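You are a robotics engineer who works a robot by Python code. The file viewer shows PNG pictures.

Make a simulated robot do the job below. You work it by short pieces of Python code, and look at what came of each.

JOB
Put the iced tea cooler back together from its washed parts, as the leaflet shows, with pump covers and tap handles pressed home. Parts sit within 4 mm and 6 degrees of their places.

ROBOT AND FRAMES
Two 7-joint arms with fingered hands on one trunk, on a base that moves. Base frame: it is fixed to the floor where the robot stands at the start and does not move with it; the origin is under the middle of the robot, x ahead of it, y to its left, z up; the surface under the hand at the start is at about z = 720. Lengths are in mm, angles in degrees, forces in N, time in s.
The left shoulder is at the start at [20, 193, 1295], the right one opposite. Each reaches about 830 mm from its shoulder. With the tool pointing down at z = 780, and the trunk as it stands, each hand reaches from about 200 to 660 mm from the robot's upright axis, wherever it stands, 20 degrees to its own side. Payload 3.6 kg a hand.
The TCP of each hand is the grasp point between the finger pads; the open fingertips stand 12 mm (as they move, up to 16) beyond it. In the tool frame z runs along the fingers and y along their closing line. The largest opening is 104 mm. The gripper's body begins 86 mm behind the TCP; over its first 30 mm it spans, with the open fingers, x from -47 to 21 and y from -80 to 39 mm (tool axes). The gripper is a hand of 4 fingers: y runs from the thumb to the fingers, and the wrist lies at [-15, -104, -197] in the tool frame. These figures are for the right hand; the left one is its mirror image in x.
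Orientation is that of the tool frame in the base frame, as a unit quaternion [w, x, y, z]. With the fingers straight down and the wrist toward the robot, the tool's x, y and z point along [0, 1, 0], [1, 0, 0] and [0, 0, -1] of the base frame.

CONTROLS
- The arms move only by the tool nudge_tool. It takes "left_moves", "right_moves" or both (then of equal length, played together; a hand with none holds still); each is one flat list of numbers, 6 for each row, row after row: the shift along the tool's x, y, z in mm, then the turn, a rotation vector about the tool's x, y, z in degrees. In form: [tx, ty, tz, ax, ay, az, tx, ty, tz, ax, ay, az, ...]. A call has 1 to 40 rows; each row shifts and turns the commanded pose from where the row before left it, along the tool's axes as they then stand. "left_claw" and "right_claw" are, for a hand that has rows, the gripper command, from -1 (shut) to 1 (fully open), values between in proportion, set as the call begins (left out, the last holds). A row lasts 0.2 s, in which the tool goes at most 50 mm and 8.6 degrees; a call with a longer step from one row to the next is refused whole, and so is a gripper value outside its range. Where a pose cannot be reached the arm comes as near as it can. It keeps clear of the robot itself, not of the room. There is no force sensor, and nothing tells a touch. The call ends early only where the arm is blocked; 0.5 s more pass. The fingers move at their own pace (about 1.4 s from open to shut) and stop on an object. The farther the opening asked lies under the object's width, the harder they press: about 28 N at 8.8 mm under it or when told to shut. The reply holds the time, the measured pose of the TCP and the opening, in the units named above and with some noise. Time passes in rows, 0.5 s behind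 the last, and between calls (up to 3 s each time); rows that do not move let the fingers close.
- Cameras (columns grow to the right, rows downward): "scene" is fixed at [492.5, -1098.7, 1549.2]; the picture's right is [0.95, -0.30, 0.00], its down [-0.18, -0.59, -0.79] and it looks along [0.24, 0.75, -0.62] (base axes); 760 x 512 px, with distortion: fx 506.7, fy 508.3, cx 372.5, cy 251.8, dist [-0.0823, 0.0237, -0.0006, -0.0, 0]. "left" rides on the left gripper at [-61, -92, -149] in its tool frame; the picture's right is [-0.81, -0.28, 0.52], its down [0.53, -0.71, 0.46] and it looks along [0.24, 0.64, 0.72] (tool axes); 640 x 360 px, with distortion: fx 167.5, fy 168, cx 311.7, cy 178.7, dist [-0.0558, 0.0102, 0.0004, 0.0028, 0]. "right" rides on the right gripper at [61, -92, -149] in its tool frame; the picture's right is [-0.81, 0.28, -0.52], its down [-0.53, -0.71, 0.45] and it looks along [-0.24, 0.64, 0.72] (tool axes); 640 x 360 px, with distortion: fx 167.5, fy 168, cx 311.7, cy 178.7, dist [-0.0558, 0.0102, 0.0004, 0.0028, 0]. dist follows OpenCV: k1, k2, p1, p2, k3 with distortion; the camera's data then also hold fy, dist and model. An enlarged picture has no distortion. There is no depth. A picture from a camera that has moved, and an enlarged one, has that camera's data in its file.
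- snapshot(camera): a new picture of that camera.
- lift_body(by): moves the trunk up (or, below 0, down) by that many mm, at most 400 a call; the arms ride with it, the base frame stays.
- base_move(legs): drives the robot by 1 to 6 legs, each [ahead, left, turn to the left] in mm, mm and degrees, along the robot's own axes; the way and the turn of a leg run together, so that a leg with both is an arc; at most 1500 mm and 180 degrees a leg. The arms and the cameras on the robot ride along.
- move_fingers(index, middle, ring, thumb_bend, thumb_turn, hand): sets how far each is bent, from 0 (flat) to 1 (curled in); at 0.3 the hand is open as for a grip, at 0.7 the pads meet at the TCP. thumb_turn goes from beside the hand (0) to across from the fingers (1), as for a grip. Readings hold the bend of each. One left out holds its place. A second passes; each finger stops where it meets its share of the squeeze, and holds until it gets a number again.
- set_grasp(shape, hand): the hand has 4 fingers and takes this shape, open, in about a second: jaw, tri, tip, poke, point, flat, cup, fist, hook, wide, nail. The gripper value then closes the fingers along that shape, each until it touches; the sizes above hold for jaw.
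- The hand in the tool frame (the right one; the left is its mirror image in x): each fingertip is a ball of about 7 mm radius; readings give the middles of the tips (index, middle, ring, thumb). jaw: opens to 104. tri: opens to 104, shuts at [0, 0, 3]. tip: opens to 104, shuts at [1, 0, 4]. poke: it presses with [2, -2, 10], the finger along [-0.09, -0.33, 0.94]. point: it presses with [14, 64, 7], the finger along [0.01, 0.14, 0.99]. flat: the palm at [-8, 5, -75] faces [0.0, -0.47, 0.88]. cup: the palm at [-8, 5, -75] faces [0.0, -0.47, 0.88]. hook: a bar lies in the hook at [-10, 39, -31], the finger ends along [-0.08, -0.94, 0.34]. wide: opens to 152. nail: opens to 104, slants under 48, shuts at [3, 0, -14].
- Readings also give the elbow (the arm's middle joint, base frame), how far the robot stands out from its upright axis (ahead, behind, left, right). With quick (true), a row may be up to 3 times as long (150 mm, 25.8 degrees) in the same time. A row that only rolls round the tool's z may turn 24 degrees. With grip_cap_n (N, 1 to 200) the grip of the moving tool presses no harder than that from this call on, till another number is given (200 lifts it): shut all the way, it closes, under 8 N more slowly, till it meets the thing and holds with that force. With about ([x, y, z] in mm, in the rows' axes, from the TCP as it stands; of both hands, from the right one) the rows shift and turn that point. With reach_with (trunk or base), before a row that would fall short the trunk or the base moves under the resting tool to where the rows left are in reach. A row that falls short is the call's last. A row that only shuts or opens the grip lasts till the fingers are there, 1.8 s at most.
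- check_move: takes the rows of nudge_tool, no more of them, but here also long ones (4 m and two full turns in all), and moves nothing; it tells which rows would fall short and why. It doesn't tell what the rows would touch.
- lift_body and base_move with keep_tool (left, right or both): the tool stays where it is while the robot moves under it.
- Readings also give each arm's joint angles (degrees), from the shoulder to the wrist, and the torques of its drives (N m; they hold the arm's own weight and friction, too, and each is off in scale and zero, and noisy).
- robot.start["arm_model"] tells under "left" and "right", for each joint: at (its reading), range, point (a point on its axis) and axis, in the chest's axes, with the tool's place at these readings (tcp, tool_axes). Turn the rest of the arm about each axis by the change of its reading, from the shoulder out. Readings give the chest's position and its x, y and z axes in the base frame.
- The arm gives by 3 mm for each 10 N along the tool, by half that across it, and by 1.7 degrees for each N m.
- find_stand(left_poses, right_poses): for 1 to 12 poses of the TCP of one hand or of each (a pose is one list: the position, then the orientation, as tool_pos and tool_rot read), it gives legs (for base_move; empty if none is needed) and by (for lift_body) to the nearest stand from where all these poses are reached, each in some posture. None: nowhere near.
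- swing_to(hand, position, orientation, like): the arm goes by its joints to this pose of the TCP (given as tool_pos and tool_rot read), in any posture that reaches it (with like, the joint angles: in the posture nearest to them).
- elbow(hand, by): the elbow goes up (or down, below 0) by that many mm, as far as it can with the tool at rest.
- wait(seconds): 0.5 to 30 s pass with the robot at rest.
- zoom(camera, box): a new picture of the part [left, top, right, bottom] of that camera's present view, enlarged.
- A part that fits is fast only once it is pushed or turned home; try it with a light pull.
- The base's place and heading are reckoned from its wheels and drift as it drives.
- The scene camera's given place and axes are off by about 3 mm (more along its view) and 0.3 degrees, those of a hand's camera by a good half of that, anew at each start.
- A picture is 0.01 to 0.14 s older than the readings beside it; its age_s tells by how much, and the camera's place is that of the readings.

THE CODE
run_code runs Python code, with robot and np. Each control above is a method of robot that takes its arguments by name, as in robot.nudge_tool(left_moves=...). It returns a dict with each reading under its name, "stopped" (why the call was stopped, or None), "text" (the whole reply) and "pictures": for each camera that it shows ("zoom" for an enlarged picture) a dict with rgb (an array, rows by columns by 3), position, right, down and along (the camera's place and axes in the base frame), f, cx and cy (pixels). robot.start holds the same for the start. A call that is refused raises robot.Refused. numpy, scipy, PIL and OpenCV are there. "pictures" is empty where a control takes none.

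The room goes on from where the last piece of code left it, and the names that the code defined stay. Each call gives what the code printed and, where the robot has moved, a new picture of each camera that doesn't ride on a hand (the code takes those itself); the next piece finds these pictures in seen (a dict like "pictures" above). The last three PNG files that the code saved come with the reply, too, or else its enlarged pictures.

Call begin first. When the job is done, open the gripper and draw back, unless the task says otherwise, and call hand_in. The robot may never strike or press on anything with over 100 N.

Request:
begin()

```text
The code runs in /workdir/runs/start0.
clock: 0.0
left_tool_pos: [437.1, 382.6, 1097.6]
left_tool_rot: [0.0, 0.707, 0.707, -0.001]
left_gripper_width: 103.4
left_shape: jaw
left_bend: [0.3, 0.3, 0.3, 0.3, 0.97]
left_fingertips: [[-5.8, 57.5, 3.3], [10.4, 58.8, 3.7], [27.3, 59.8, -0.3], [0.1, -59.1, 2.1]]
left_joint angles: [30.8, 47.1, 12.4, 114.4, 48.9, -97.5, 9.9]
left_joint torques: [9.76, 8.51, 5.31, 2.55, -0.16, 0.75, -0.01]
left_elbow: [115.8, 422.8, 1106.8]
right_tool_pos: [574.7, -84.7, 1160.9]
right_tool_rot: [0.001, 0.707, 0.708, 0.001]
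right_gripper_width: 103.9
right_shape: jaw
right_bend: [0.3, 0.3, 0.3, 0.3, 0.97]
right_fingertips: [[6.2, 57.4, 3.3], [-11.2, 59.0, 4.1], [-28.7, 59.2, 0.1], [0.5, -59.2, 1.6]]
right_joint angles: [91.3, 27.8, -63.1, 90.7, -130.7, 90.4, -127.4]
right_joint torques: [17.61, -0.23, 6.42, 0.83, -0.62, -0.42, 0.04]
right_elbow: [305.8, -315.2, 1255.2]
trunk travel left (down, up): [-516.0, 20.0]
robot x, y, heading: [1.7, 0.5, 0.0]
stands out: [651.0, 260.0, 497.0, 391.0]
chest position: [1.1, -0.4, 1299.2]
chest axes: [[0.9791, 0.0, -0.2032], [0.0, 1.0, 0.0], [0.2032, 0.0, 0.9791]]
at 0 s; pictures: scene
```

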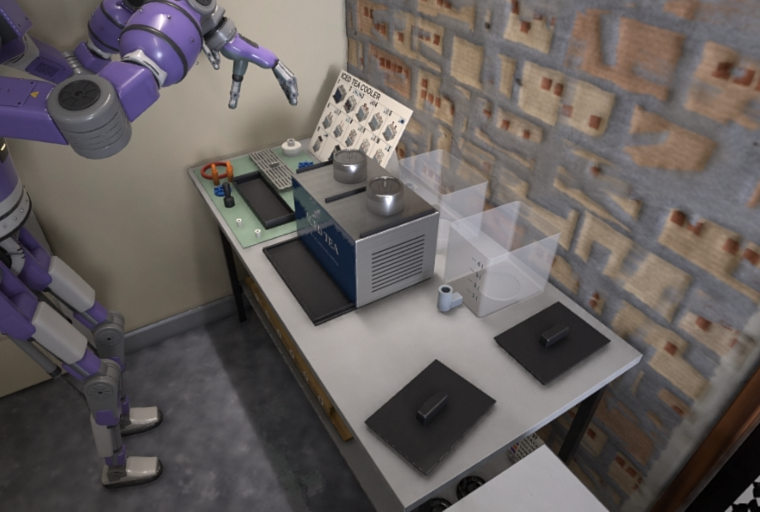

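```python
from PIL import Image
import json
print(robot.start.keys())
print(robot.start['arm_model'])
def save(p,name,scale=1):
    im=Image.fromarray(p['rgb'])
    if scale!=1: im=im.resize((int(im.width*scale),int(im.height*scale)),Image.LANCZOS)
    im.save(name)
z=robot.zoom(camera='scene',box=[300,60,420,180]); print(z['text']); save(z['pictures']['zoom'],'a.png')
l=robot.snapshot(camera='left'); save(l['pictures']['left'],'l.png',2)
r=robot.snapshot(camera='right'); save(r['pictures']['right'],'r.png',2)
print({k:v for k,v in r['pictures']['right'].items() if k!='rgb'})
```

```text
dict_keys(['stopped', 'text', 'clock', 'left_tool_pos', 'left_tool_rot', 'left_gripper_width', 'left_shape', 'left_bend', 'left_fingertips', 'left_joint angles', 'left_joint torques', 'left_elbow', 'right_tool_pos', 'right_tool_rot', 'right_gripper_width', 'right_shape', 'right_bend', 'right_fingertips', 'right_joint angles', 'right_joint torques', 'right_elbow', 'trunk travel left (down, up)', 'robot x, y, heading', 'stands out', 'chest position', 'chest axes', 'pictures', 'arm_model'])
{'left': {'at': [30.81, 47.15, 12.39, 114.43, 48.91, -97.5, 9.9], 'range': [[-66.0, 170.0], [-23.0, 147.0], [-147.0, 147.0], [2.0, 144.0], [-164.0, 164.0], [-115.0, 115.0], [-172.0, 172.0]], 'point': [[20.0, 124.6, 0.0], [20.0, 192.6, 0.0], [52.6, 261.2, -54.7], [150.8, 425.6, -163.7], [219.5, 431.1, -96.0], [326.5, 397.7, 64.6], [367.9, 397.7, 28.3]], 'axis': [[0.0, -1.0, 0.0], [0.8589, 0.0, 0.5122], [-0.3484, -0.7331, 0.5841], [0.551, -0.6643, -0.5051], [-0.5463, 0.1704, -0.8201], [-0.1133, -0.9851, -0.1292], [-0.7515, -0.0001, 0.6597]], 'slides': [False, False, False, False, False, False, False], 'tcp': [468.9, 382.7, -107.3], 'tool_axes': [[-0.0001, 1.0, 0.0], [0.9791, 0.0001, 0.2032], [0.2032, 0.0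, -0.9791]]}, 'right': {'at': [91.3, 27.79, -63.09, 90.68, -130.71, 90.42, -127.41], 'range': [[-66.0, 170.0], [-23.0, 147.0], [-147.0, 147.0], [2.0, 144.0], [-164.0, 164.0], [-115.0, 115.0], [-172.0, 172.0]], 'point': [[20.0, -124.6, 0.0], [20.0, -192.6, 0.0], [102.8, -236.2, 1.9], [307.8, -315.1, 19.7], [370.1, -255.2, 63.0], [447.4, -99.6, 153.4], [488.8, -99.6, 117.2]], 'axis': [[0.0, -1.0, 0.0], [0.0227, 0.0, -0.9997], [0.8844, -0.4662, 0.02], [-0.2312, -0.4005, 0.8867], [0.3948, 0.7944, 0.4617], [-0.5233, 0.6074, -0.5977], [0.7523, -0.0002, -0.6588]], 'slides': [False, False, False, False, False, False, False], 'tcp': [589.9, -84.7, -18.3], 'tool_axes': [[0.0001, 1.0, -0.0001], [0.9789, -0.0001, 0.2043], [0.2043, -0.0002, -0.9789]]}}
4.19 times; it has an f, cx and cy of its own
{'position': array([ 483.1,  -24.5, 1310.7]), 'right': array([ 0.2748, -0.8106,  0.5171]), 'down': array([-0.7123, -0.5328, -0.4568]), 'along': array([ 0.6459, -0.2427, -0.7239]), 'f': 167.5, 'cx': 311.7, 'cy': 178.7, 'fy': 168.0, 'dist': array([-0.0558,  0.0102,  0.0004,  0.0028,  0.    ]), 'model': 'radial', 'age_s': 0.086}
at 0 s; pictures: a.png, l.png, r.png
```

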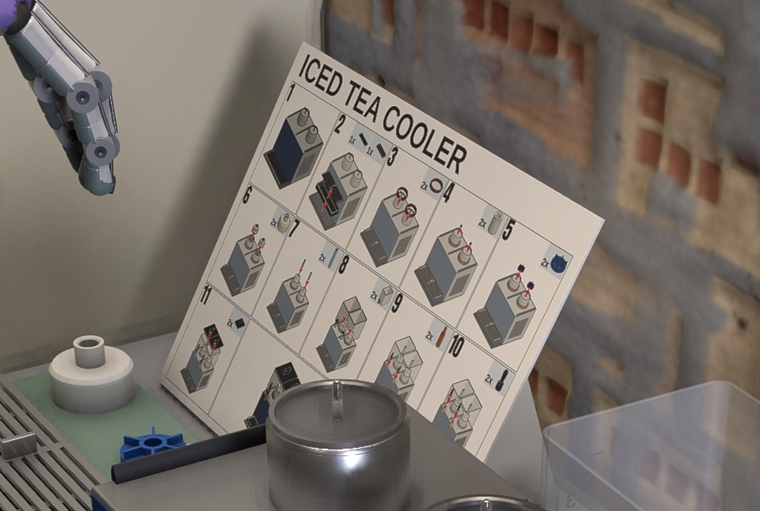

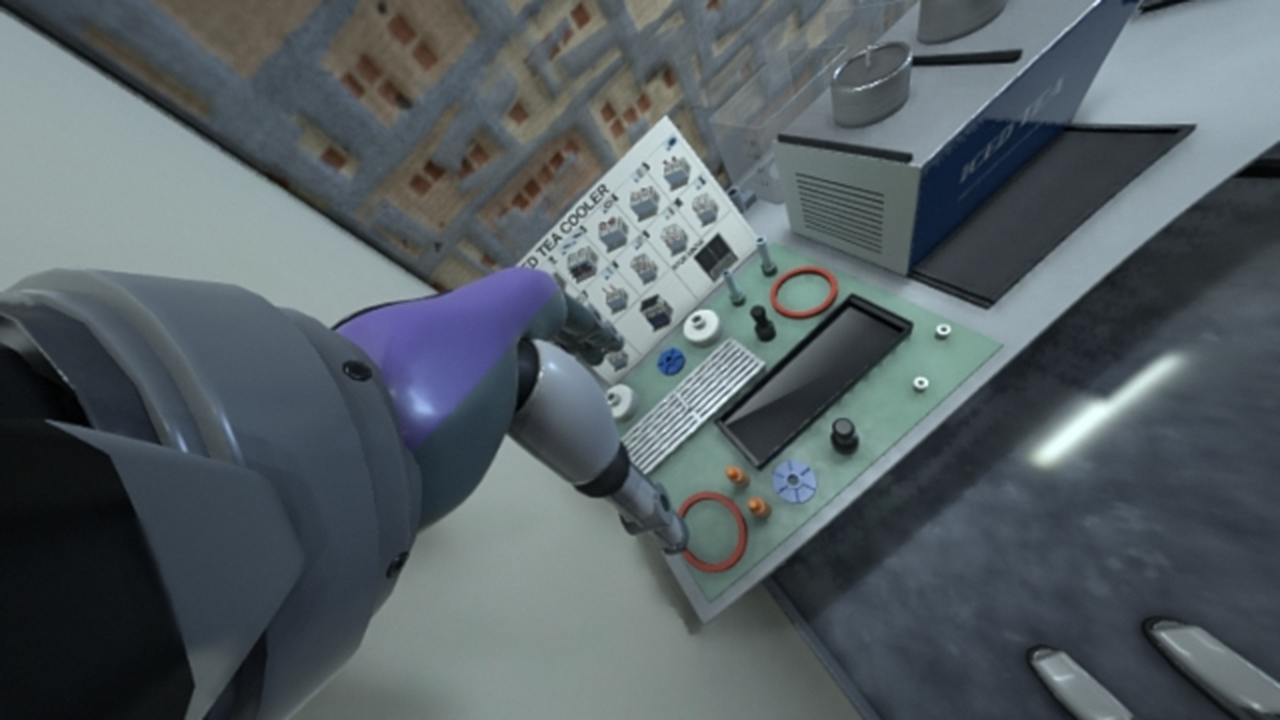

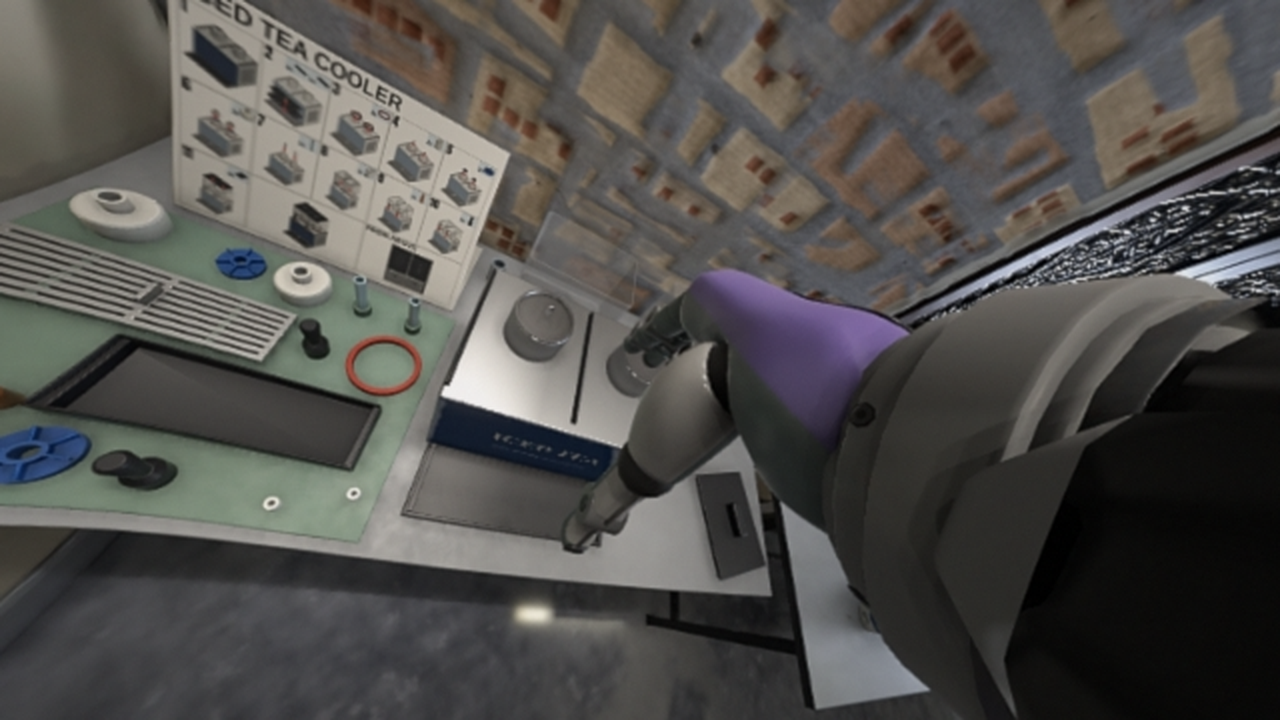

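```python
z=robot.zoom(camera='right',box=[80,0,260,160]); print(z['text']); save(z['pictures']['zoom'],'a.png',1.5)
z=robot.zoom(camera='left',box=[260,50,400,200]); print(z['text']); save(z['pictures']['zoom'],'b.png',1.5)
z=robot.zoom(camera='scene',box=[315,75,415,155]); print(z['text']); save(z['pictures']['zoom'],'c.png',1.5)
print({k:v for k,v in z['pictures']['zoom'].items() if k!='rgb'})
```

```text
2.05 times; it has an f, cx and cy of its own
2.31 times; it has an f, cx and cy of its own
6.28 times; it has an f, cx and cy of its own
{'position': array([  492.5, -1098.7,  1549.2]), 'right': array([ 0.9544, -0.2985,  0.    ]), 'down': array([-0.1836, -0.5872, -0.7883]), 'along': array([ 0.2353,  0.7524, -0.6152]), 'f': 3184.5, 'cx': 427.5, 'cy': 1119.1, 'age_s': 0.107}
at 0 s; pictures: a.png, b.png, c.png
```

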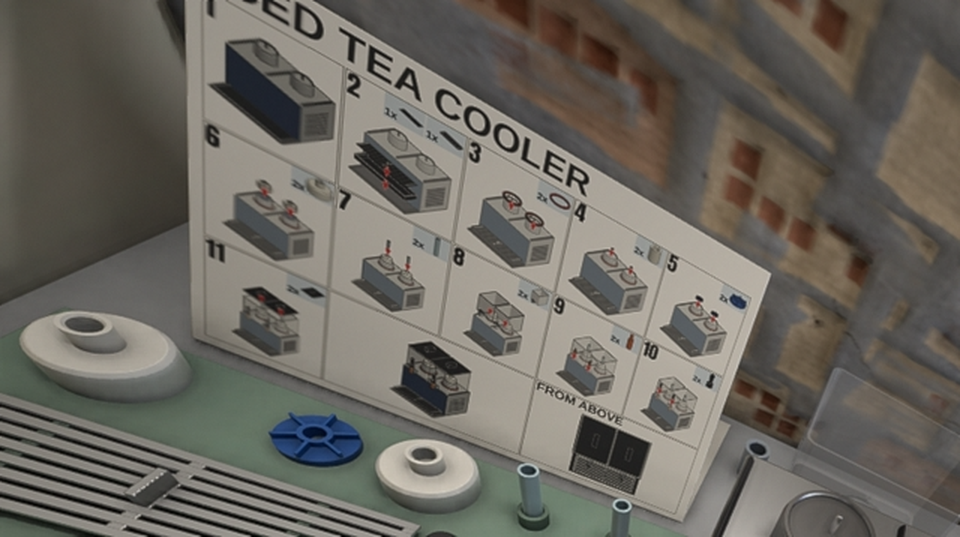

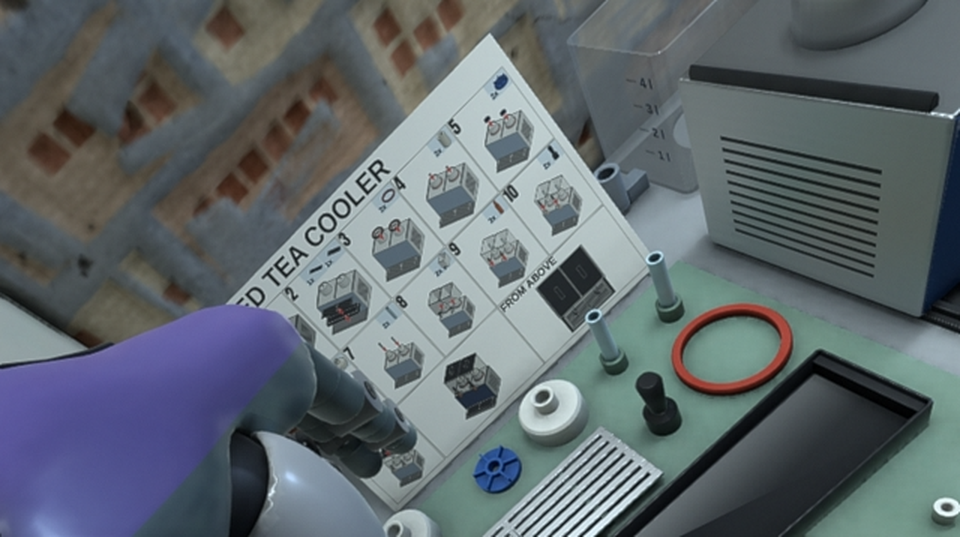

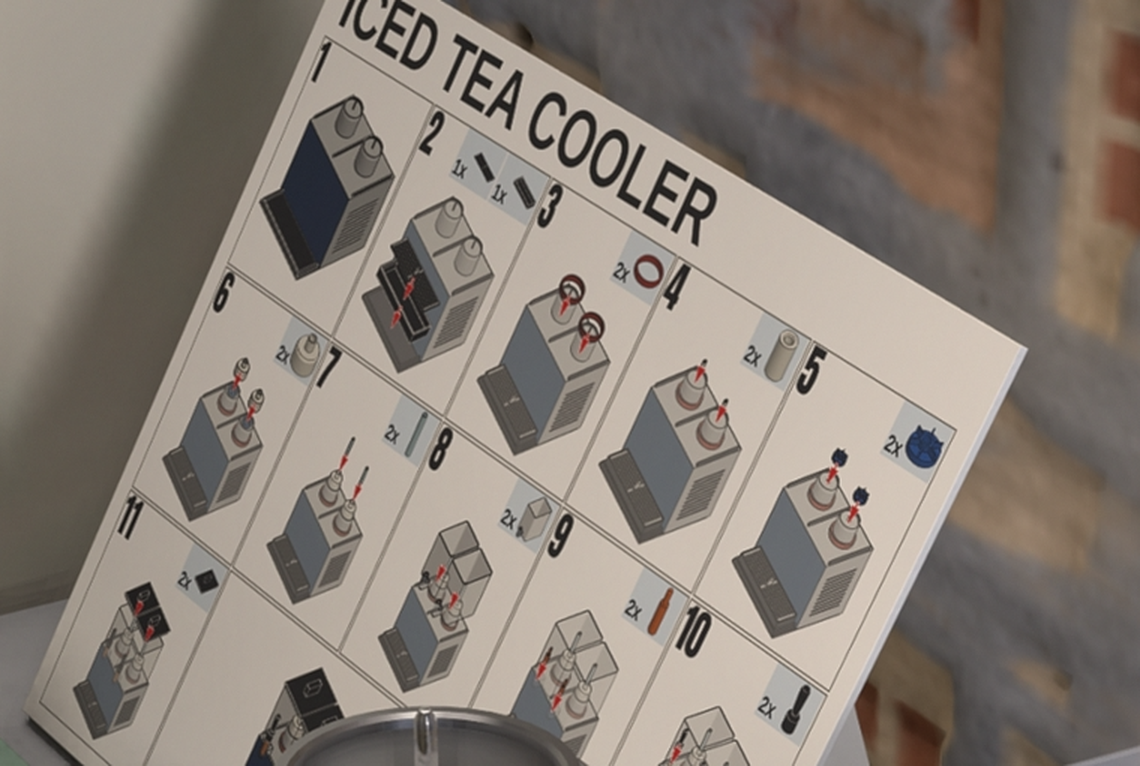

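```python
import time, cv2, pickle
lib = r'''
import numpy as np, cv2
from PIL import Image, ImageDraw
from scipy.spatial.transform import Rotation as Rot
def q2R(q): return Rot.from_quat([q[1],q[2],q[3],q[0]]).as_matrix()
def R2q(R):
    x,y,z,w=Rot.from_matrix(R).as_quat(); return [w,x,y,z]
def camR(p):
    M=np.array([p['right'],p['down'],p['along']],float)
    U,_,Vt=np.linalg.svd(M); return U@Vt
def Kof(p): return np.array([[p['f'],0,p['cx']],[0,p.get('fy',p['f']),p['cy']],[0,0,1.]])
def Dof(p): return np.array(p.get('dist',np.zeros(5)),float)
def proj(p,X):
    X=np.array(X,float); one=X.ndim==1; X=np.atleast_2d(X)
    c=(X-np.array(p['position']))@camR(p).T
    uv,_=cv2.projectPoints(c,np.zeros(3),np.zeros(3),Kof(p),Dof(p))
    uv=uv.reshape(-1,2); return uv[0] if one else uv
def ray(p,uv):
    n=cv2.undistortPointsIter(np.array([[uv]],float),Kof(p),Dof(p),None,None,(3,50,1e-9)).reshape(2)
    d=camR(p).T@np.array([n[0],n[1],1.]); return np.array(p['position'],float),d/np.linalg.norm(d)
def onz(p,uv,z):
    o,d=ray(p,uv); return o+d*(z-o[2])/d[2]
def onplane(p,uv,P,n):
    o,d=ray(p,uv); n=np.array(n,float); return o+d*((np.array(P)-o)@n)/(d@n)
def tri(obs):
    A=np.zeros((3,3));b=np.zeros(3);rs=[]
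    for p,uv in obs:
        o,d=ray(p,uv);M=np.eye(3)-np.outer(d,d);A+=M;b+=M@o;rs.append((o,M))
    X=np.linalg.solve(A,b)
    return X,[round(float(np.linalg.norm(M@(X-o))),2) for o,M in rs]
def save(p,name,scale=1):
    im=Image.fromarray(p['rgb'] if isinstance(p,dict) else p)
    if scale!=1: im=im.resize((int(im.width*scale),int(im.height*scale)),Image.LANCZOS)
    im.save(name)
def Rx(a): return Rot.from_euler('x',a,degrees=True).as_matrix()
def Ry(a): return Rot.from_euler('y',a,degrees=True).as_matrix()
def Rz(a): return Rot.from_euler('z',a,degrees=True).as_matrix()
RD=np.array([[0,1,0],[1,0,0],[0,0,-1.]])
'''
open('lib.py','w').write(lib); exec(lib)
np.set_printoptions(precision=1,suppress=True,linewidth=160)
S0=robot.start['pictures']['scene']; L0=l['pictures']['left']; R0=r['pictures']['right']
z=robot.zoom(camera='scene',box=[185,130,335,255]); save(z['pictures']['zoom'],'a.png',1.5); Z1=z['pictures']['zoom']
z=robot.zoom(camera='scene',box=[380,140,580,330]); save(z['pictures']['zoom'],'b.png',1.5); Z2=z['pictures']['zoom']
z=robot.zoom(camera='scene',box=[255,140,455,330]); save(z['pictures']['zoom'],'c.png',1.5); Z3=z['pictures']['zoom']
print(Z1['rgb'].shape,Z2['rgb'].shape)
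for uv in [(188,167),(641,355),(403,510),(318,324),(263,249),(435,360),(495,402),(426,474),(366,422)]:
    print(uv,onz(S0,uv,720))
```

```text
(511, 760, 3) (511, 760, 3)
(188, 167) [345.2 555.3 720. ]
(641, 355) [1254.  -601.3  720. ]
(403, 510) [ 653.3 -751.4  720. ]
(318, 324) [ 613.6 -299.8  720. ]
(263, 249) [532.2  14.8 720. ]
(435, 360) [ 825.  -474.9  720. ]
(495, 402) [ 895.8 -608.   720. ]
(426, 474) [ 712.4 -704.4  720. ]
(366, 422) [ 643.8 -574.2  720. ]
at 0 s; pictures: a.png, b.png, c.png
```

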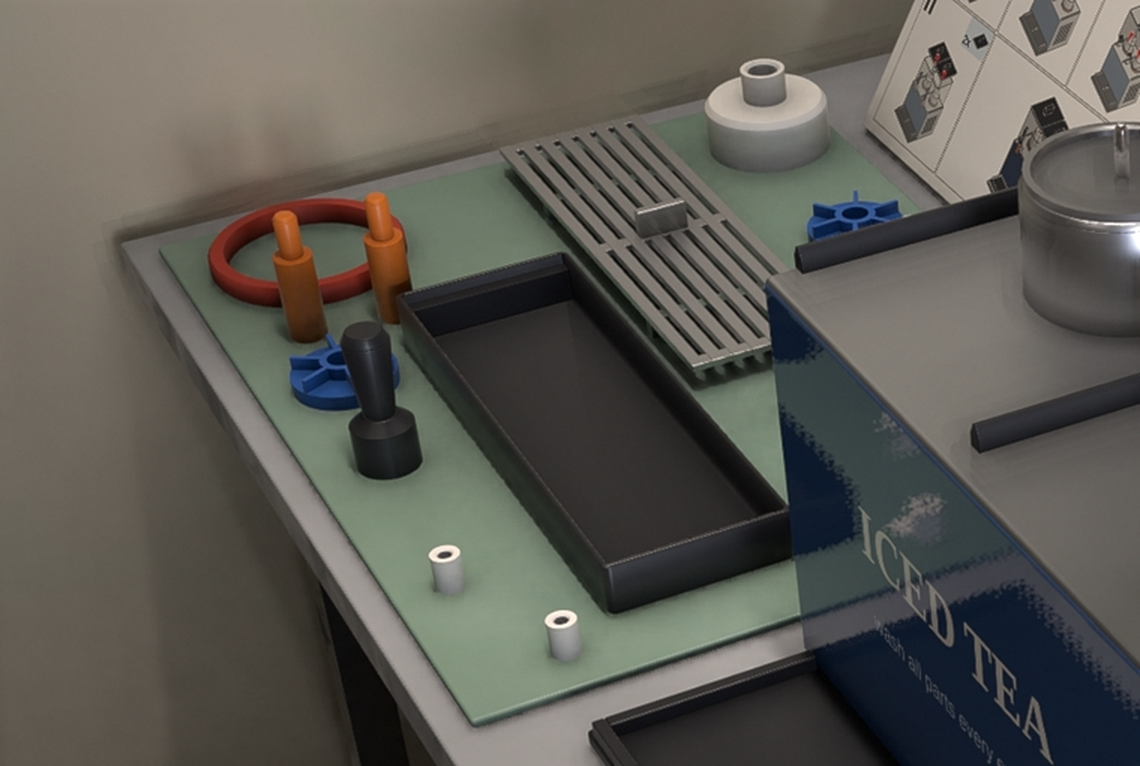

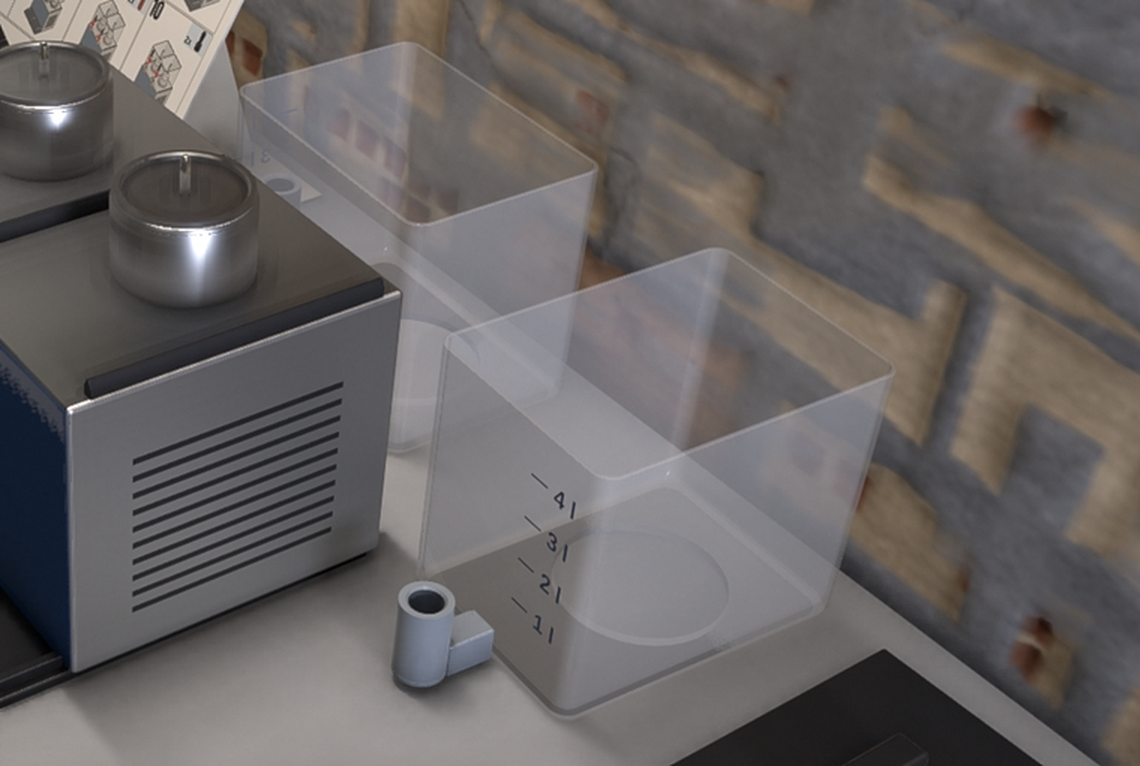

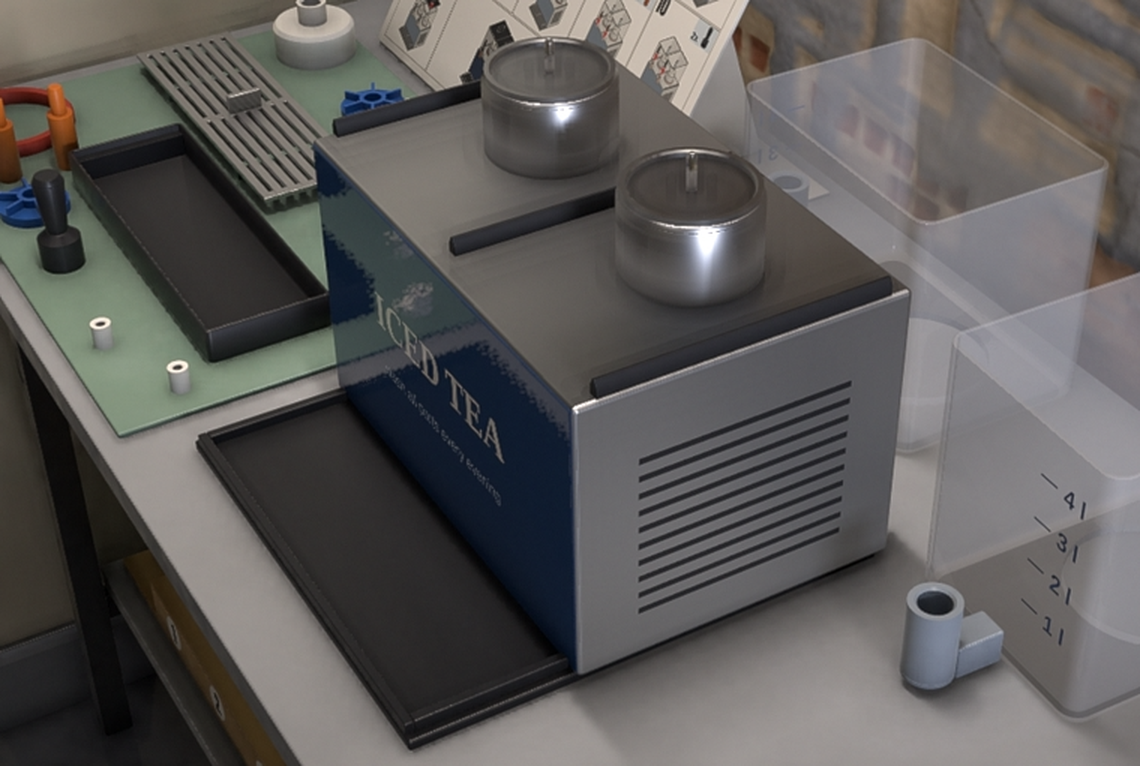

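```python
def h(u,v,s): return ((u+.5)/s-.5,(v+.5)/s-.5)
pts={
'mat_fr':[(Z1,h(475,724,1.5)),(L0,h(1002,346,2)),(R0,h(360,541,2))],
'sleeveA top':[(Z1,h(562,620,1.5)),(L0,h(943,329,2)),(R0,h(353,493,2))],
'sleeveB top':[(Z1,h(445,554,1.5)),(L0,h(921,383,2)),(R0,h(270,503,2))],
'base top FL':[(Z3,h(316,143,1.5)),(L0,h(922,165,2)),(R0,h(444,396,2))],
'shelf FL':[(Z3,h(197,441,1.5)),(L0,h(990,307,2)),(R0,h(402,515,2))],
'pinL':[(Z3,h(549,40,1.5)),(L0,h(871,45,2)),(R0,h(553,305,2))],
'table FL':[(Z1,h(122,241,1.5)),(L0,h(705,623,2))],
'table FR':[(S0,(403,510)),(R0,h(771,596,2))],
}
for k,v in pts.items(): print(k,*tri(v))
```

```text
mat_fr [484.3  28.9 723.7] [2.03, 0.77, 2.49]
sleeveA top [529.4  67.8 745.1] [1.4, 0.94, 0.62]
sleeveB top [483.9 135.8 745.3] [0.97, 0.25, 0.78]
base top FL [634.1  28.2 920.3] [1.41, 1.02, 1.42]
shelf FL [531.1   1.5 729.6] [1.21, 0.14, 1.07]
pinL [772.3 -19.8 994.2] [1.17, 0.95, 1.74]
table FL [343.6 524.  728.8] [0.63, 0.63]
table FR [ 658.9 -747.8  713. ] [4.14, 4.14]
at 0 s; pictures: none, as the robot has not moved
```

```python
P=[];Q=[]
for i in range(8):
    w=robot.wait(seconds=0.5); P.append(w['right_tool_pos']);Q.append(w['right_tool_rot'])
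print(w['text'])
print(np.array(P),np.std(P,axis=0)); print(Q)
print(l.keys()); print(l['text']); print(z.keys())
c=robot.check_move(right_moves=[0,0,100,0,0,0]); print(c)
print([m for m in dir(robot) if not m.startswith('_')])
```

```text
clock: 4.1
left_tool_pos: [437.1, 382.7, 1097.6]
left_tool_rot: [0.0, 0.707, 0.707, -0.001]
left_gripper_width: 103.4
left_shape: jaw
left_bend: [0.3, 0.3, 0.3, 0.3, 0.97]
left_fingertips: [[-5.8, 57.5, 3.3], [10.4, 58.8, 3.7], [27.3, 59.8, -0.3], [0.1, -59.1, 2.1]]
left_joint angles: [30.8, 47.1, 12.4, 114.4, 48.9, -97.5, 9.9]
left_joint torques: [9.8, 8.57, 5.28, 2.53, -0.17, 0.76, 0.0]
left_elbow: [115.8, 422.8, 1106.8]
right_tool_pos: [574.6, -84.7, 1160.9]
right_tool_rot: [0.001, 0.707, 0.708, 0.001]
right_gripper_width: 103.9
right_shape: jaw
right_bend: [0.3, 0.3, 0.3, 0.3, 0.97]
right_fingertips: [[6.2, 57.4, 3.3], [-11.2, 59.0, 4.1], [-28.7, 59.2, 0.1], [0.5, -59.2, 1.6]]
right_joint angles: [91.3, 27.8, -63.1, 90.7, -130.7, 90.4, -127.4]
right_joint torques: [17.47, -0.52, 6.02, 1.16, -0.6, -0.47, 0.11]
right_elbow: [305.8, -315.2, 1255.2]
trunk travel left (down, up): [-516.0, 20.0]
robot x, y, heading: [1.7, 0.5, 0.0]
stands out: [651.0, 260.0, 497.0, 391.0]
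chest position: [1.0, -0.4, 1299.2]
chest axes: [[0.9791, 0.0, -0.2032], [0.0, 1.0, 0.0], [0.2032, 0.0, 0.9791]]
[[ 574.6  -84.7 1160.9]
 [ 574.6  -84.7 1160.9]
 [ 574.6  -84.7 1160.9]
 [ 574.6  -84.8 1160.9]
 [ 574.6  -84.7 1160.9]
 [ 574.6  -84.7 1160.9]
 [ 574.6  -84.7 1160.9]
 [ 574.6  -84.7 1160.9]] [0. 0. 0.]
[[0.001, 0.707, 0.708, 0.001], [0.001, 0.707, 0.708, 0.001], [0.001, 0.707, 0.708, 0.001], [0.001, 0.707, 0.708, 0.001], [0.001, 0.707, 0.708, 0.001], [0.001, 0.707, 0.708, 0.001], [0.001, 0.707, 0.708, 0.001], [0.001, 0.707, 0.708, 0.001]]
dict_keys(['stopped', 'text', 'taken', 'pictures'])
taken
dict_keys(['stopped', 'text', '2.68 times; it has an f, cx and cy of its own', 'pictures'])
{'stopped': None, 'text': 'every row is in reach\nright fingertips at the last pose, as now bent (base frame): [[633.0, -79.0, 1058.0], [634.0, -96.0, 1057.0], [634.0, -113.0, 1061.0], [516.0, -85.0, 1059.0]]', 'every row is in reach': '', 'right fingertips at the last pose, as now bent (base frame)': [[633.0, -79.0, 1058.0], [634.0, -96.0, 1057.0], [634.0, -113.0, 1061.0], [516.0, -85.0, 1059.0]], 'pictures': {}}
['Refused', 'start']
at 4 s; pictures: scene
```

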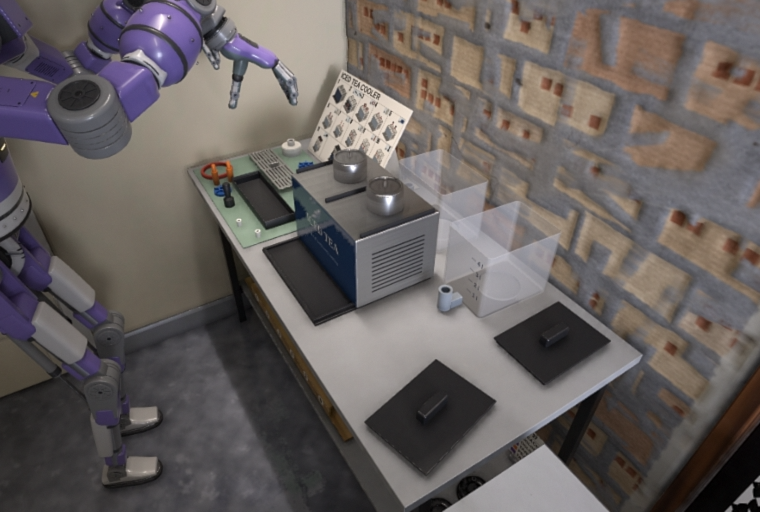

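```python
TH=14.5
def uv_(X): X=np.array(X); return Rz(-TH)@X
for nm,uv,zz in [('toeR',(162,467),30),('toeL',(163,415),30),('heel',(100,475),30),('leg FL foot',(243,321),0),
  ('bowlR c1',(479,319),720),('bowlR c2',(549,293),720),('bowlR c3',(444,281),720),('lid1',(435,360),725),('lid1',(495,402),725),('lid1',(426,472),725),('lid1',(366,422),725),
  ('lid2',(558,302),725),('lid2',(611,341),725),('lid2',(544,383),725),('lid2',(495,341),725),('tableBR',(641,355),720),('tableFR',(403,510),720),('tableFL',(188,167),720)]:
    X=onz(S0,uv,zz); print(nm,X,uv_(X))
lib2 = r'''
ST={}
def upd(r):
    if 'clock' in r: ST.update({k:v for k,v in r.items() if k not in('text','pictures')})
    if r.get('stopped'): print('STOPPED:',r['stopped'])
    return r
def pose(hand): return np.array(ST[hand+'_tool_pos'],float), q2R(ST[hand+'_tool_rot'])
def rows_between(p0,R0,p1,R1,step=40,astep=8,n=None):
    rv=Rot.from_matrix(R0.T@R1).as_rotvec()
    ang=np.degrees(np.linalg.norm(rv)); d=np.linalg.norm(p1-p0)
    if n is None: n=max(1,int(np.ceil(d/step)),int(np.ceil(ang/astep)))
    rows=[];R=R0.copy()
    for i in range(n):
        t=R.T@((p1-p0)/n); rows+=list(t)+list(np.degrees(rv/n)); R=R@Rot.from_rotvec(rv/n).as_matrix()
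    return [float(x) for x in rows]
def nudge(hand,rows,claw=None,**kw):
    a={hand+'_moves':[float(x) for x in rows]}
    if claw is not None: a[hand+'_claw']=float(claw)
    a.update(kw); r=upd(robot.nudge_tool(**a))
    if 'short' in r['text'] : print([x for x in r['text'].split('\n') if 'short' in x])
    return r
def go(hand,p,R=None,step=40,astep=8,claw=None,fix=0,**kw):
    p0,R0=pose(hand); p=np.array(p,float)
    if R is None: R=R0
    rows=rows_between(p0,R0,p,R,step,astep)
    for i in range(0,len(rows),240):
        r=nudge(hand,rows[i:i+240],claw,**kw)
        if r['stopped']: break
    for k in range(fix):
        p0,R0=pose(hand); e=np.linalg.norm(p-p0); a=np.degrees(np.linalg.norm(Rot.from_matrix(R0.T@R).as_rotvec()))
        if e<0.25 and a<0.25: break
        if e>8: break
        r=nudge(hand,rows_between(p0,R0,p,R))
    p0,R0=pose(hand); e=np.linalg.norm(p-p0); a=np.degrees(np.linalg.norm(Rot.from_matrix(R0.T@R).as_rotvec()))
    if e>1.5 or a>1: print('go: off by',p0-p,round(a,1),'deg')
    return r
def shift(hand,d,step=40,claw=None,**kw):
    p0,R0=pose(hand)
    return nudge(hand,rows_between(p0,R0,p0+np.array(d,float),R0,step),claw,**kw)
def chk(hand,p,R):
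    p0,R0=pose(hand)
    return robot.check_move(**{hand+'_moves':rows_between(p0,R0,np.array(p,float),R,50,8.5)[:240]})['text']
def snap(c): return robot.snapshot(camera=c)['pictures'][c]
def zoom(c,box): return robot.zoom(camera=c,box=[float(b) for b in box])['pictures']['zoom']
def show(*ks):
    for k in ks: print(k,ST[k])
def st(hand):
    p,R=pose(hand); print(hand,p,'w',ST[hand+'_gripper_width'],'q',ST[hand+'_joint angles'],'elb',ST[hand+'_elbow'])
'''
open('lib2.py','w').write(lib2); exec(lib2); upd(w)
```

```text
toeR [  92.3 -109.8   30. ] [  61.9 -129.4   30. ]
toeL [95.4 92.9 30. ] [115.6  66.1  30. ]
heel [-101.9  -84.    30. ] [-119.7  -55.9   30. ]
leg FL foot [416.4 504.7   0. ] [529.6 384.4   0. ]
bowlR c1 [ 967.6 -394.7  720. ] [ 837.9 -624.4  720. ]
bowlR c2 [1170.9 -367.9  720. ] [1041.5 -649.3  720. ]
bowlR c3 [ 944.  -249.7  720. ] [ 851.4 -478.1  720. ]
lid1 [ 823.  -478.7  725. ] [ 676.9 -669.5  725. ]
lid1 [ 893.4 -611.   725. ] [ 711.9 -815.2  725. ]
lid1 [ 712.4 -703.4  725. ] [ 513.6 -859.4  725. ]
lid1 [ 642.9 -577.4  725. ] [ 477.8 -720.   725. ]
lid2 [1169.9 -406.3  725. ] [1031.  -686.3  725. ]
lid2 [1212.5 -549.9  725. ] [1036.2 -836.   725. ]
lid2 [1009.  -601.4  725. ] [ 826.3 -834.8  725. ]
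lid2 [ 967.9 -469.8  725. ] [ 819.5 -697.2  725. ]
tableBR [1254.  -601.3  720. ] [1063.5 -896.1  720. ]
tableFR [ 653.3 -751.4  720. ] [ 444.4 -891.   720. ]
tableFL [345.2 555.3 720. ] [473.2 451.2 720. ]
at 4 s; pictures: none, as the robot has not moved
```

```python
for nm,uv,zz in [('wall base',(135,352),0),('wall base',(236,318),0),('wall base',(190,333),0),('door base',(10,396),0),('door base',(50,381),0),('white tbl',(543,446),720),('white tbl',(445,510),720)]:
    X=onz(S0,uv,zz); print(nm,X,uv_(X))
z=zoom('scene',[0,230,380,512]); save(z,'a.png',1.5)
```

```text
wall base [-24.8 456.3   0. ] [ 90.2 448.    0. ]
wall base [389.4 531.6   0. ] [510.1 417.1   0. ]
wall base [195.1 499.2   0. ] [313.9 434.4   0. ]
door base [-480.1  362.6    0. ] [-374.   471.3    0. ]
door base [-341.5  396.2    0. ] [-231.4  469.     0. ]
white tbl [ 934.2 -720.9  720. ] [ 723.9 -931.8  720. ]
white tbl [ 718.6 -772.4  720. ] [ 502.4 -927.7  720. ]
at 4 s; pictures: a.png
```

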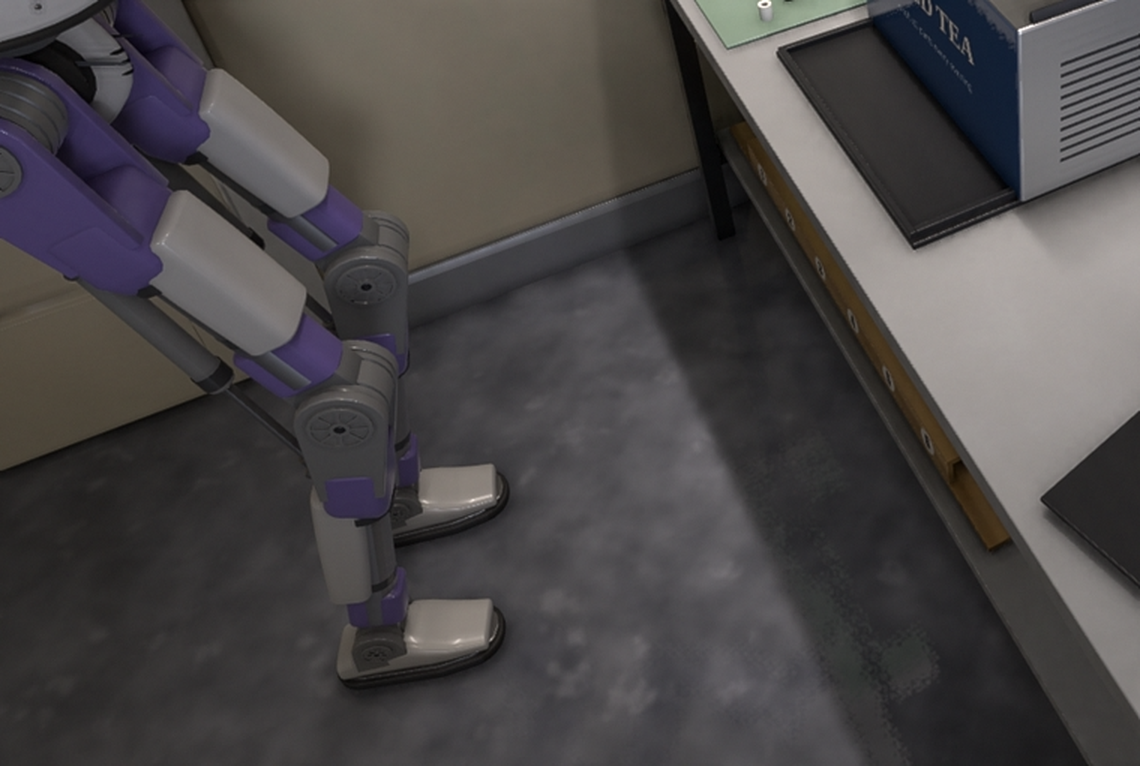

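```python
TH=13.5
for nm,uv,zz in [('bb',(412,330),0),('bb',(550,280),0),('bb',(700,225),0),('bbtop',(412,272),100),('bbtop',(695,168),100),('door',(0,470),0),('door',(205,393),0),('leg',(725,240),0)]:
    X=onz(z,h(*uv,1.5),zz); print(nm,X,uv_(X))
for uv in [(705,623),(640,543)]:
    X=onz(L0,h(*uv,2),720); print(X,uv_(X))
for uv in [(770,575),(850,680)]:
    X=onz(L0,h(*uv,2),0); print(X,uv_(X))
for uv in [(122,241),(500,152),(880,58)]:
    X=onz(Z1,h(*uv,1.5),720); print(X,uv_(X))
```

```text
bb [-60.3 449.    0. ] [ 46.2 450.6   0. ]
bb [140.6 492.6   0. ] [251.7 446.2   0. ]
bb [378.2 545.7   0. ] [495.1 442.4   0. ]
bbtop [-33.  467.9 100. ] [ 77.1 462.7 100. ]
bbtop [389.4 574.2 100. ] [512.7 467.4 100. ]
door [-581.5  353.5    0. ] [-482.9  479.5    0. ]
door [-338.1  412.9   -0. ] [-232.3  480.4   -0. ]
leg [414.1 498.6   0. ] [519.1 388.1   0. ]
[344.2 527.6 720. ] [457.9 432.6 720. ]
[468.7 586.4 720. ] [592.6 460.8 720. ]
[394.  556.4   0. ] [513. 449.   0.]
[126.  490.1   0. ] [236.9 447.1   0. ]
[341.4 541.4 720. ] [458.4 446.7 720. ]
[554.3 587.1 720. ] [676.1 441.5 720. ]
[792.1 644.1 720. ] [920.5 441.4 720. ]
at 4 s; pictures: none, as the robot has not moved
```

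```python
def W(u,v,z): return Rz(TH)@np.array([u,v,z],float)
r=upd(robot.base_move(legs=[[32,-136,0],[0,0,13.5],[180,0,0]])); print(r['text'])
L1=snap('left');R1=snap('right'); save(L1,'l.png',2); save(R1,'r.png',2)
```

```text
clock: 8.4
left_tool_pos: [542.1, 375.2, 1098.2]
left_tool_rot: [0.0, 0.623, 0.783, 0.0]
left_gripper_width: 103.7
left_shape: jaw
left_bend: [0.3, 0.3, 0.3, 0.3, 0.97]
left_fingertips: [[-5.8, 57.5, 3.3], [10.4, 58.8, 3.7], [27.3, 59.8, -0.3], [0.1, -59.1, 2.1]]
left_joint angles: [30.8, 47.2, 12.4, 114.4, 48.9, -97.5, 9.9]
left_joint torques: [9.58, 8.37, 5.29, 2.52, -0.17, 0.8, 0.0]
left_elbow: [218.9, 343.8, 1105.7]
right_tool_pos: [779.9, -49.2, 1160.9]
right_tool_rot: [0.001, 0.623, 0.782, 0.001]
right_gripper_width: 103.8
right_shape: jaw
right_bend: [0.3, 0.3, 0.3, 0.3, 0.97]
right_fingertips: [[6.2, 57.4, 3.3], [-11.2, 59.0, 4.1], [-28.7, 59.2, 0.1], [0.5, -59.2, 1.6]]
right_joint angles: [91.3, 27.8, -63.1, 90.7, -130.7, 90.4, -127.4]
right_joint torques: [17.55, -0.07, 6.51, 1.02, -0.65, -0.52, 0.09]
right_elbow: [568.2, -333.8, 1254.0]
trunk travel left (down, up): [-516.0, 20.0]
robot x, y, heading: [200.5, -91.9, 13.0]
stands out: [650.0, 260.0, 497.0, 391.0]
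chest position: [201.4, -96.5, 1299.0]
chest axes: [[0.9543, 0.2196, -0.2026], [-0.2243, 0.9745, 0.0], [0.1975, 0.0454, 0.9793]]
at 8 s; pictures: scene, l.png, r.png
```

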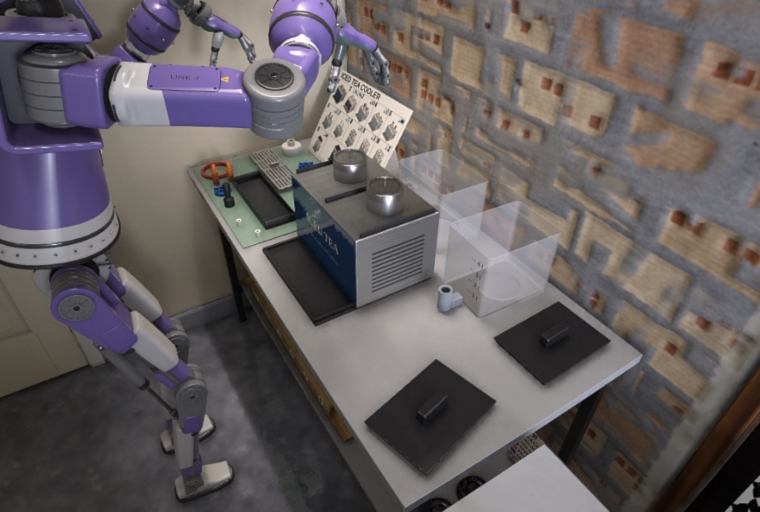

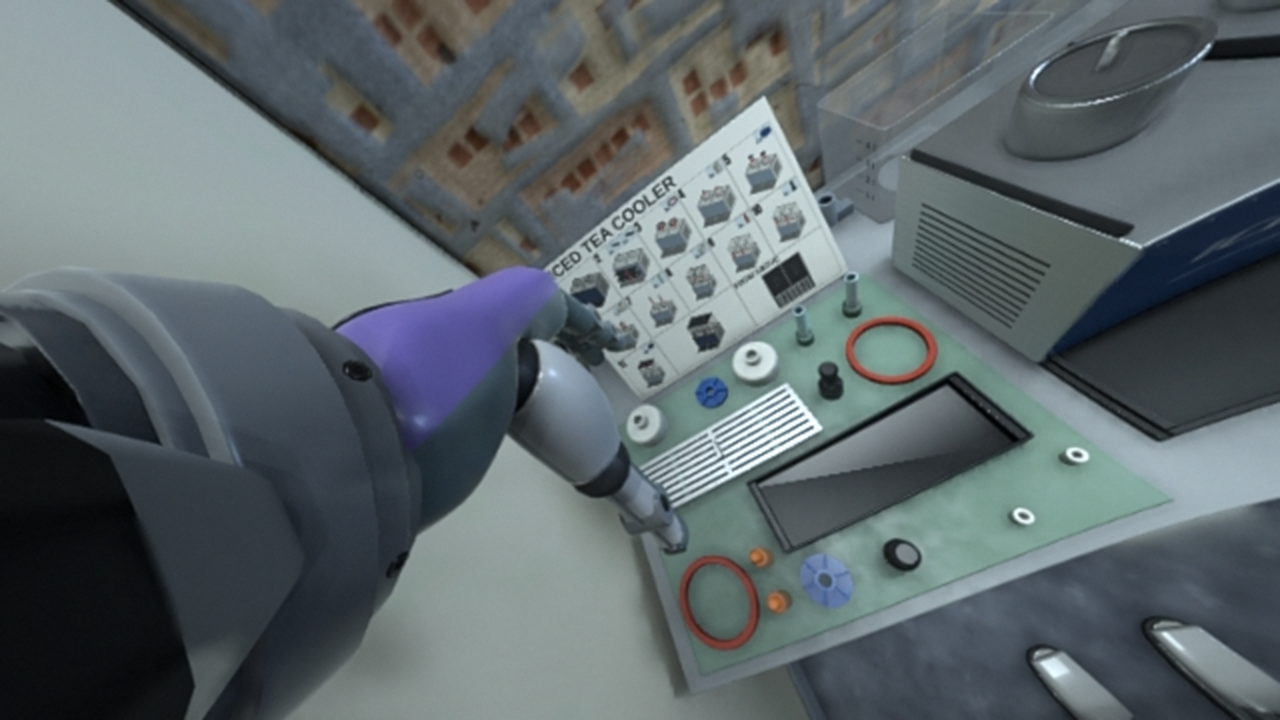

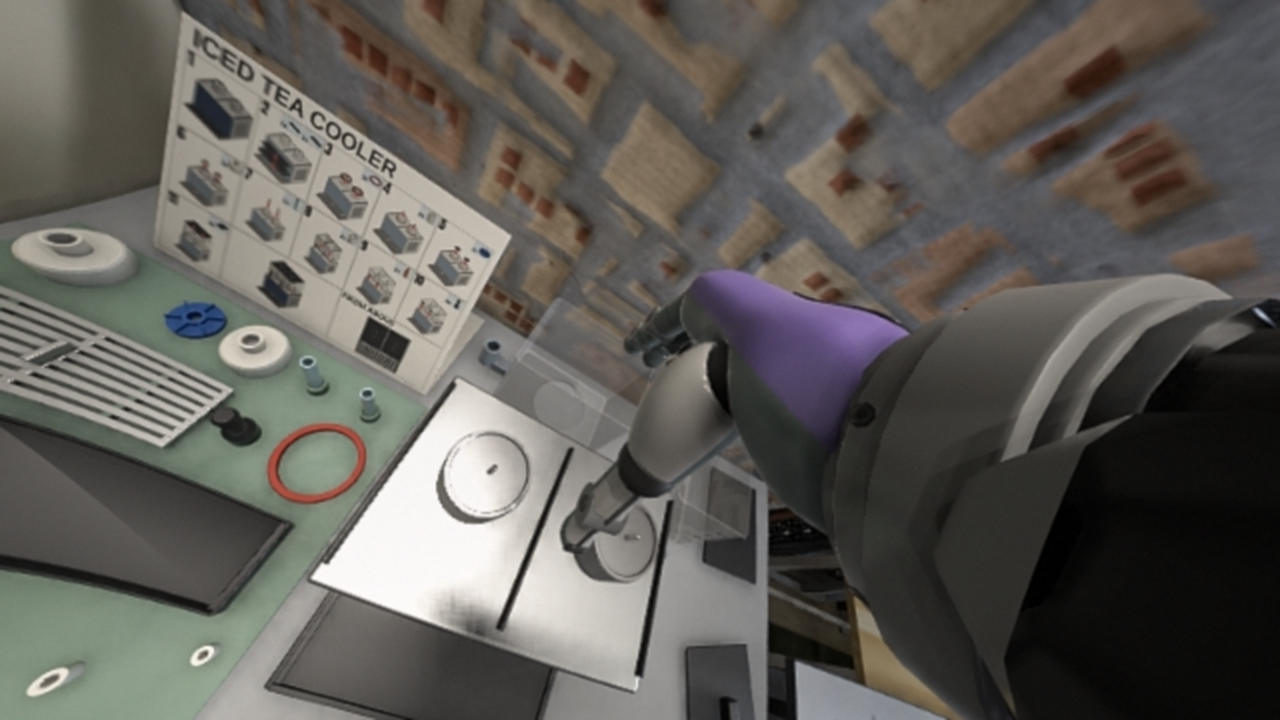

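```python
def t2(a,b): 
    X,e=tri([(L1,h(*a,2)),(R1,h(*b,2))]); return X,uv_(X),e
for nm,a,b in [('leaf TR',(765,96),(511,237)),('leaf BR',(847,270),(426,391)),('leaf BL',(642,399),(155,244)),
 ('sleeveA',(1076,455),(202,655)),('sleeveB',(1023,516),(46,683)),('imp2',(712,390),(196,317)),('cov2',(754,356),(252,340)),('cov1',(641,421),(62,238)),
 ('tube1',(800,311),(308,361)),('tube2',(850,277),(367,393)),('gask2',(891,349),(317,462)),('handle2',(828,370),(225,417)),('pinL',(1122,30),(494,467)),('base FL',(1140,247),(310,580)),('shelfFL',(1160,441),(266,687)),('tapL',(827,200),(493,346))]:
    print(nm,*t2(a,b))
```

```text
leaf TR [1003.4  168.7  987.9] [1015.1  -70.2  987.9] [0.13, 0.13]
leaf BR [863.4 137.3 735.7] [871.6 -68.  735.7] [2.63, 2.63]
leaf BL [765.4 535.9 734.4] [869.3 342.4 734.4] [1.03, 1.03]
sleeveA [529.7  67.3 748.3] [530.7 -58.2 748.3] [1.26, 1.26]
sleeveB [485.3 134.6 749.3] [503.3  17.6 749.3] [0.89, 0.89]
imp2 [731.4 401.9 745.2] [805.  220.1 745.2] [2.2, 2.2]
cov2 [749.1 320.2 774.3] [803.2 136.5 774.3] [3.39, 3.39]
cov1 [704.8 526.2 775.6] [808.1 347.1 775.6] [4.04, 4.04]
tube1 [767.8 238.8 813.8] [802.4  52.9 813.8] [2.61, 2.61]
tube2 [787.1 163.  815.3] [803.4 -25.2 815.3] [0.8, 0.8]
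gask2 [701.2 150.6 744.8] [717.  -17.3 744.8] [1.69, 1.69]
handle2 [675.6 238.7 798.1] [712.6  74.4 798.1] [1.02, 1.02]
pinL [769.1 -18.7 998.5] [ 743.5 -197.7  998.5] [0.28, 0.28]
base FL [633.6  29.7 921.8] [ 623.1 -119.   921.8] [0.47, 0.47]
shelfFL [531.4   1.4 729.5] [ 517.  -122.7  729.5] [1.0, 1.0]
tapL [978.7 115.4 787.7] [ 978.6 -116.3  787.7] [1.48, 1.48]
at 8 s; pictures: none, as the robot has not moved
```

```python
lib3=r'''
def RT(yaw=0,pitch=0,roll=0):
    # tool down, yaw about vertical; pitch>0 swings the fingers toward tool +y (forward); roll about forward axis
    return Rz(TH+yaw)@Rx(roll)@Ry(-pitch)@RD
def boxfor(p,Xs,margin=2):
    uv=proj(p,np.array(Xs)); H,Wd=p['rgb'].shape[:2]
    l,t=uv.min(0)-margin; r,b=uv.max(0)+margin
    return [max(0,l),max(0,t),min(Wd,r),min(H,b)]
def zat(cam,X,times=6,ref=None):
    p=ref if ref is not None else snap(cam)
    H,Wd=p['rgb'].shape[:2]; u,v=proj(p,X); w=Wd/times/2; hh=H/times/2
    u=min(max(u,w),Wd-w); v=min(max(v,hh),H-hh)
    return zoom(cam,[u-w,v-hh,u+w,v+hh])
def rect(p,O,ex,ey,w,hh,res):
    # picture of the plane through O (top left), ex to the right, ey downward; res mm per px
    nx,ny=int(w/res),int(hh/res)
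    gx,gy=np.meshgrid(np.arange(nx)*res,np.arange(ny)*res)
    X=np.array(O)[None,None]+gx[...,None]*np.array(ex)+gy[...,None]*np.array(ey)
    c=(X-np.array(p['position']))@camR(p).T
    zc=np.maximum(c[...,2],1e-3); x=c[...,0]/zc;y=c[...,1]/zc; D=Dof(p); r2=x*x+y*y
    k=1+D[0]*r2+D[1]*r2*r2+D[4]*r2**3
    xd=x*k+2*D[2]*x*y+D[3]*(r2+2*x*x); yd=y*k+D[2]*(r2+2*y*y)+2*D[3]*x*y
    K=Kof(p)
    return cv2.remap(p['rgb'],(xd*K[0,0]+K[0,2]).astype(np.float32),(yd*K[1,1]+K[1,2]).astype(np.float32),cv2.INTER_CUBIC)
'''
open('lib3.py','w').write(lib3); exec(lib3)
print(chk('left',W(760,270,960),RT()))
r=go('left',W(760,270,960),RT()); st('left'); show('stands out')
L2=snap('left'); save(L2,'l.png',2)
```

```text
every row is in reach
left fingertips at the last pose, as now bent (base frame): [[734.0, 448.0, 958.0], [731.0, 464.0, 957.0], [728.0, 481.0, 961.0], [619.0, 426.0, 959.0]]
go: off by [ 0.7 -1.7 -0.2] 0.4 deg
left [676.7 438.3 959.8] w 103.7 q [49.4, 35.1, -6.2, 66.5, 37.7, -68.5, -8.8] elb [311.5, 307.5, 1107.8]
stands out [659.0, 260.0, 484.0, 391.0]
at 10 s; pictures: scene, l.png
```

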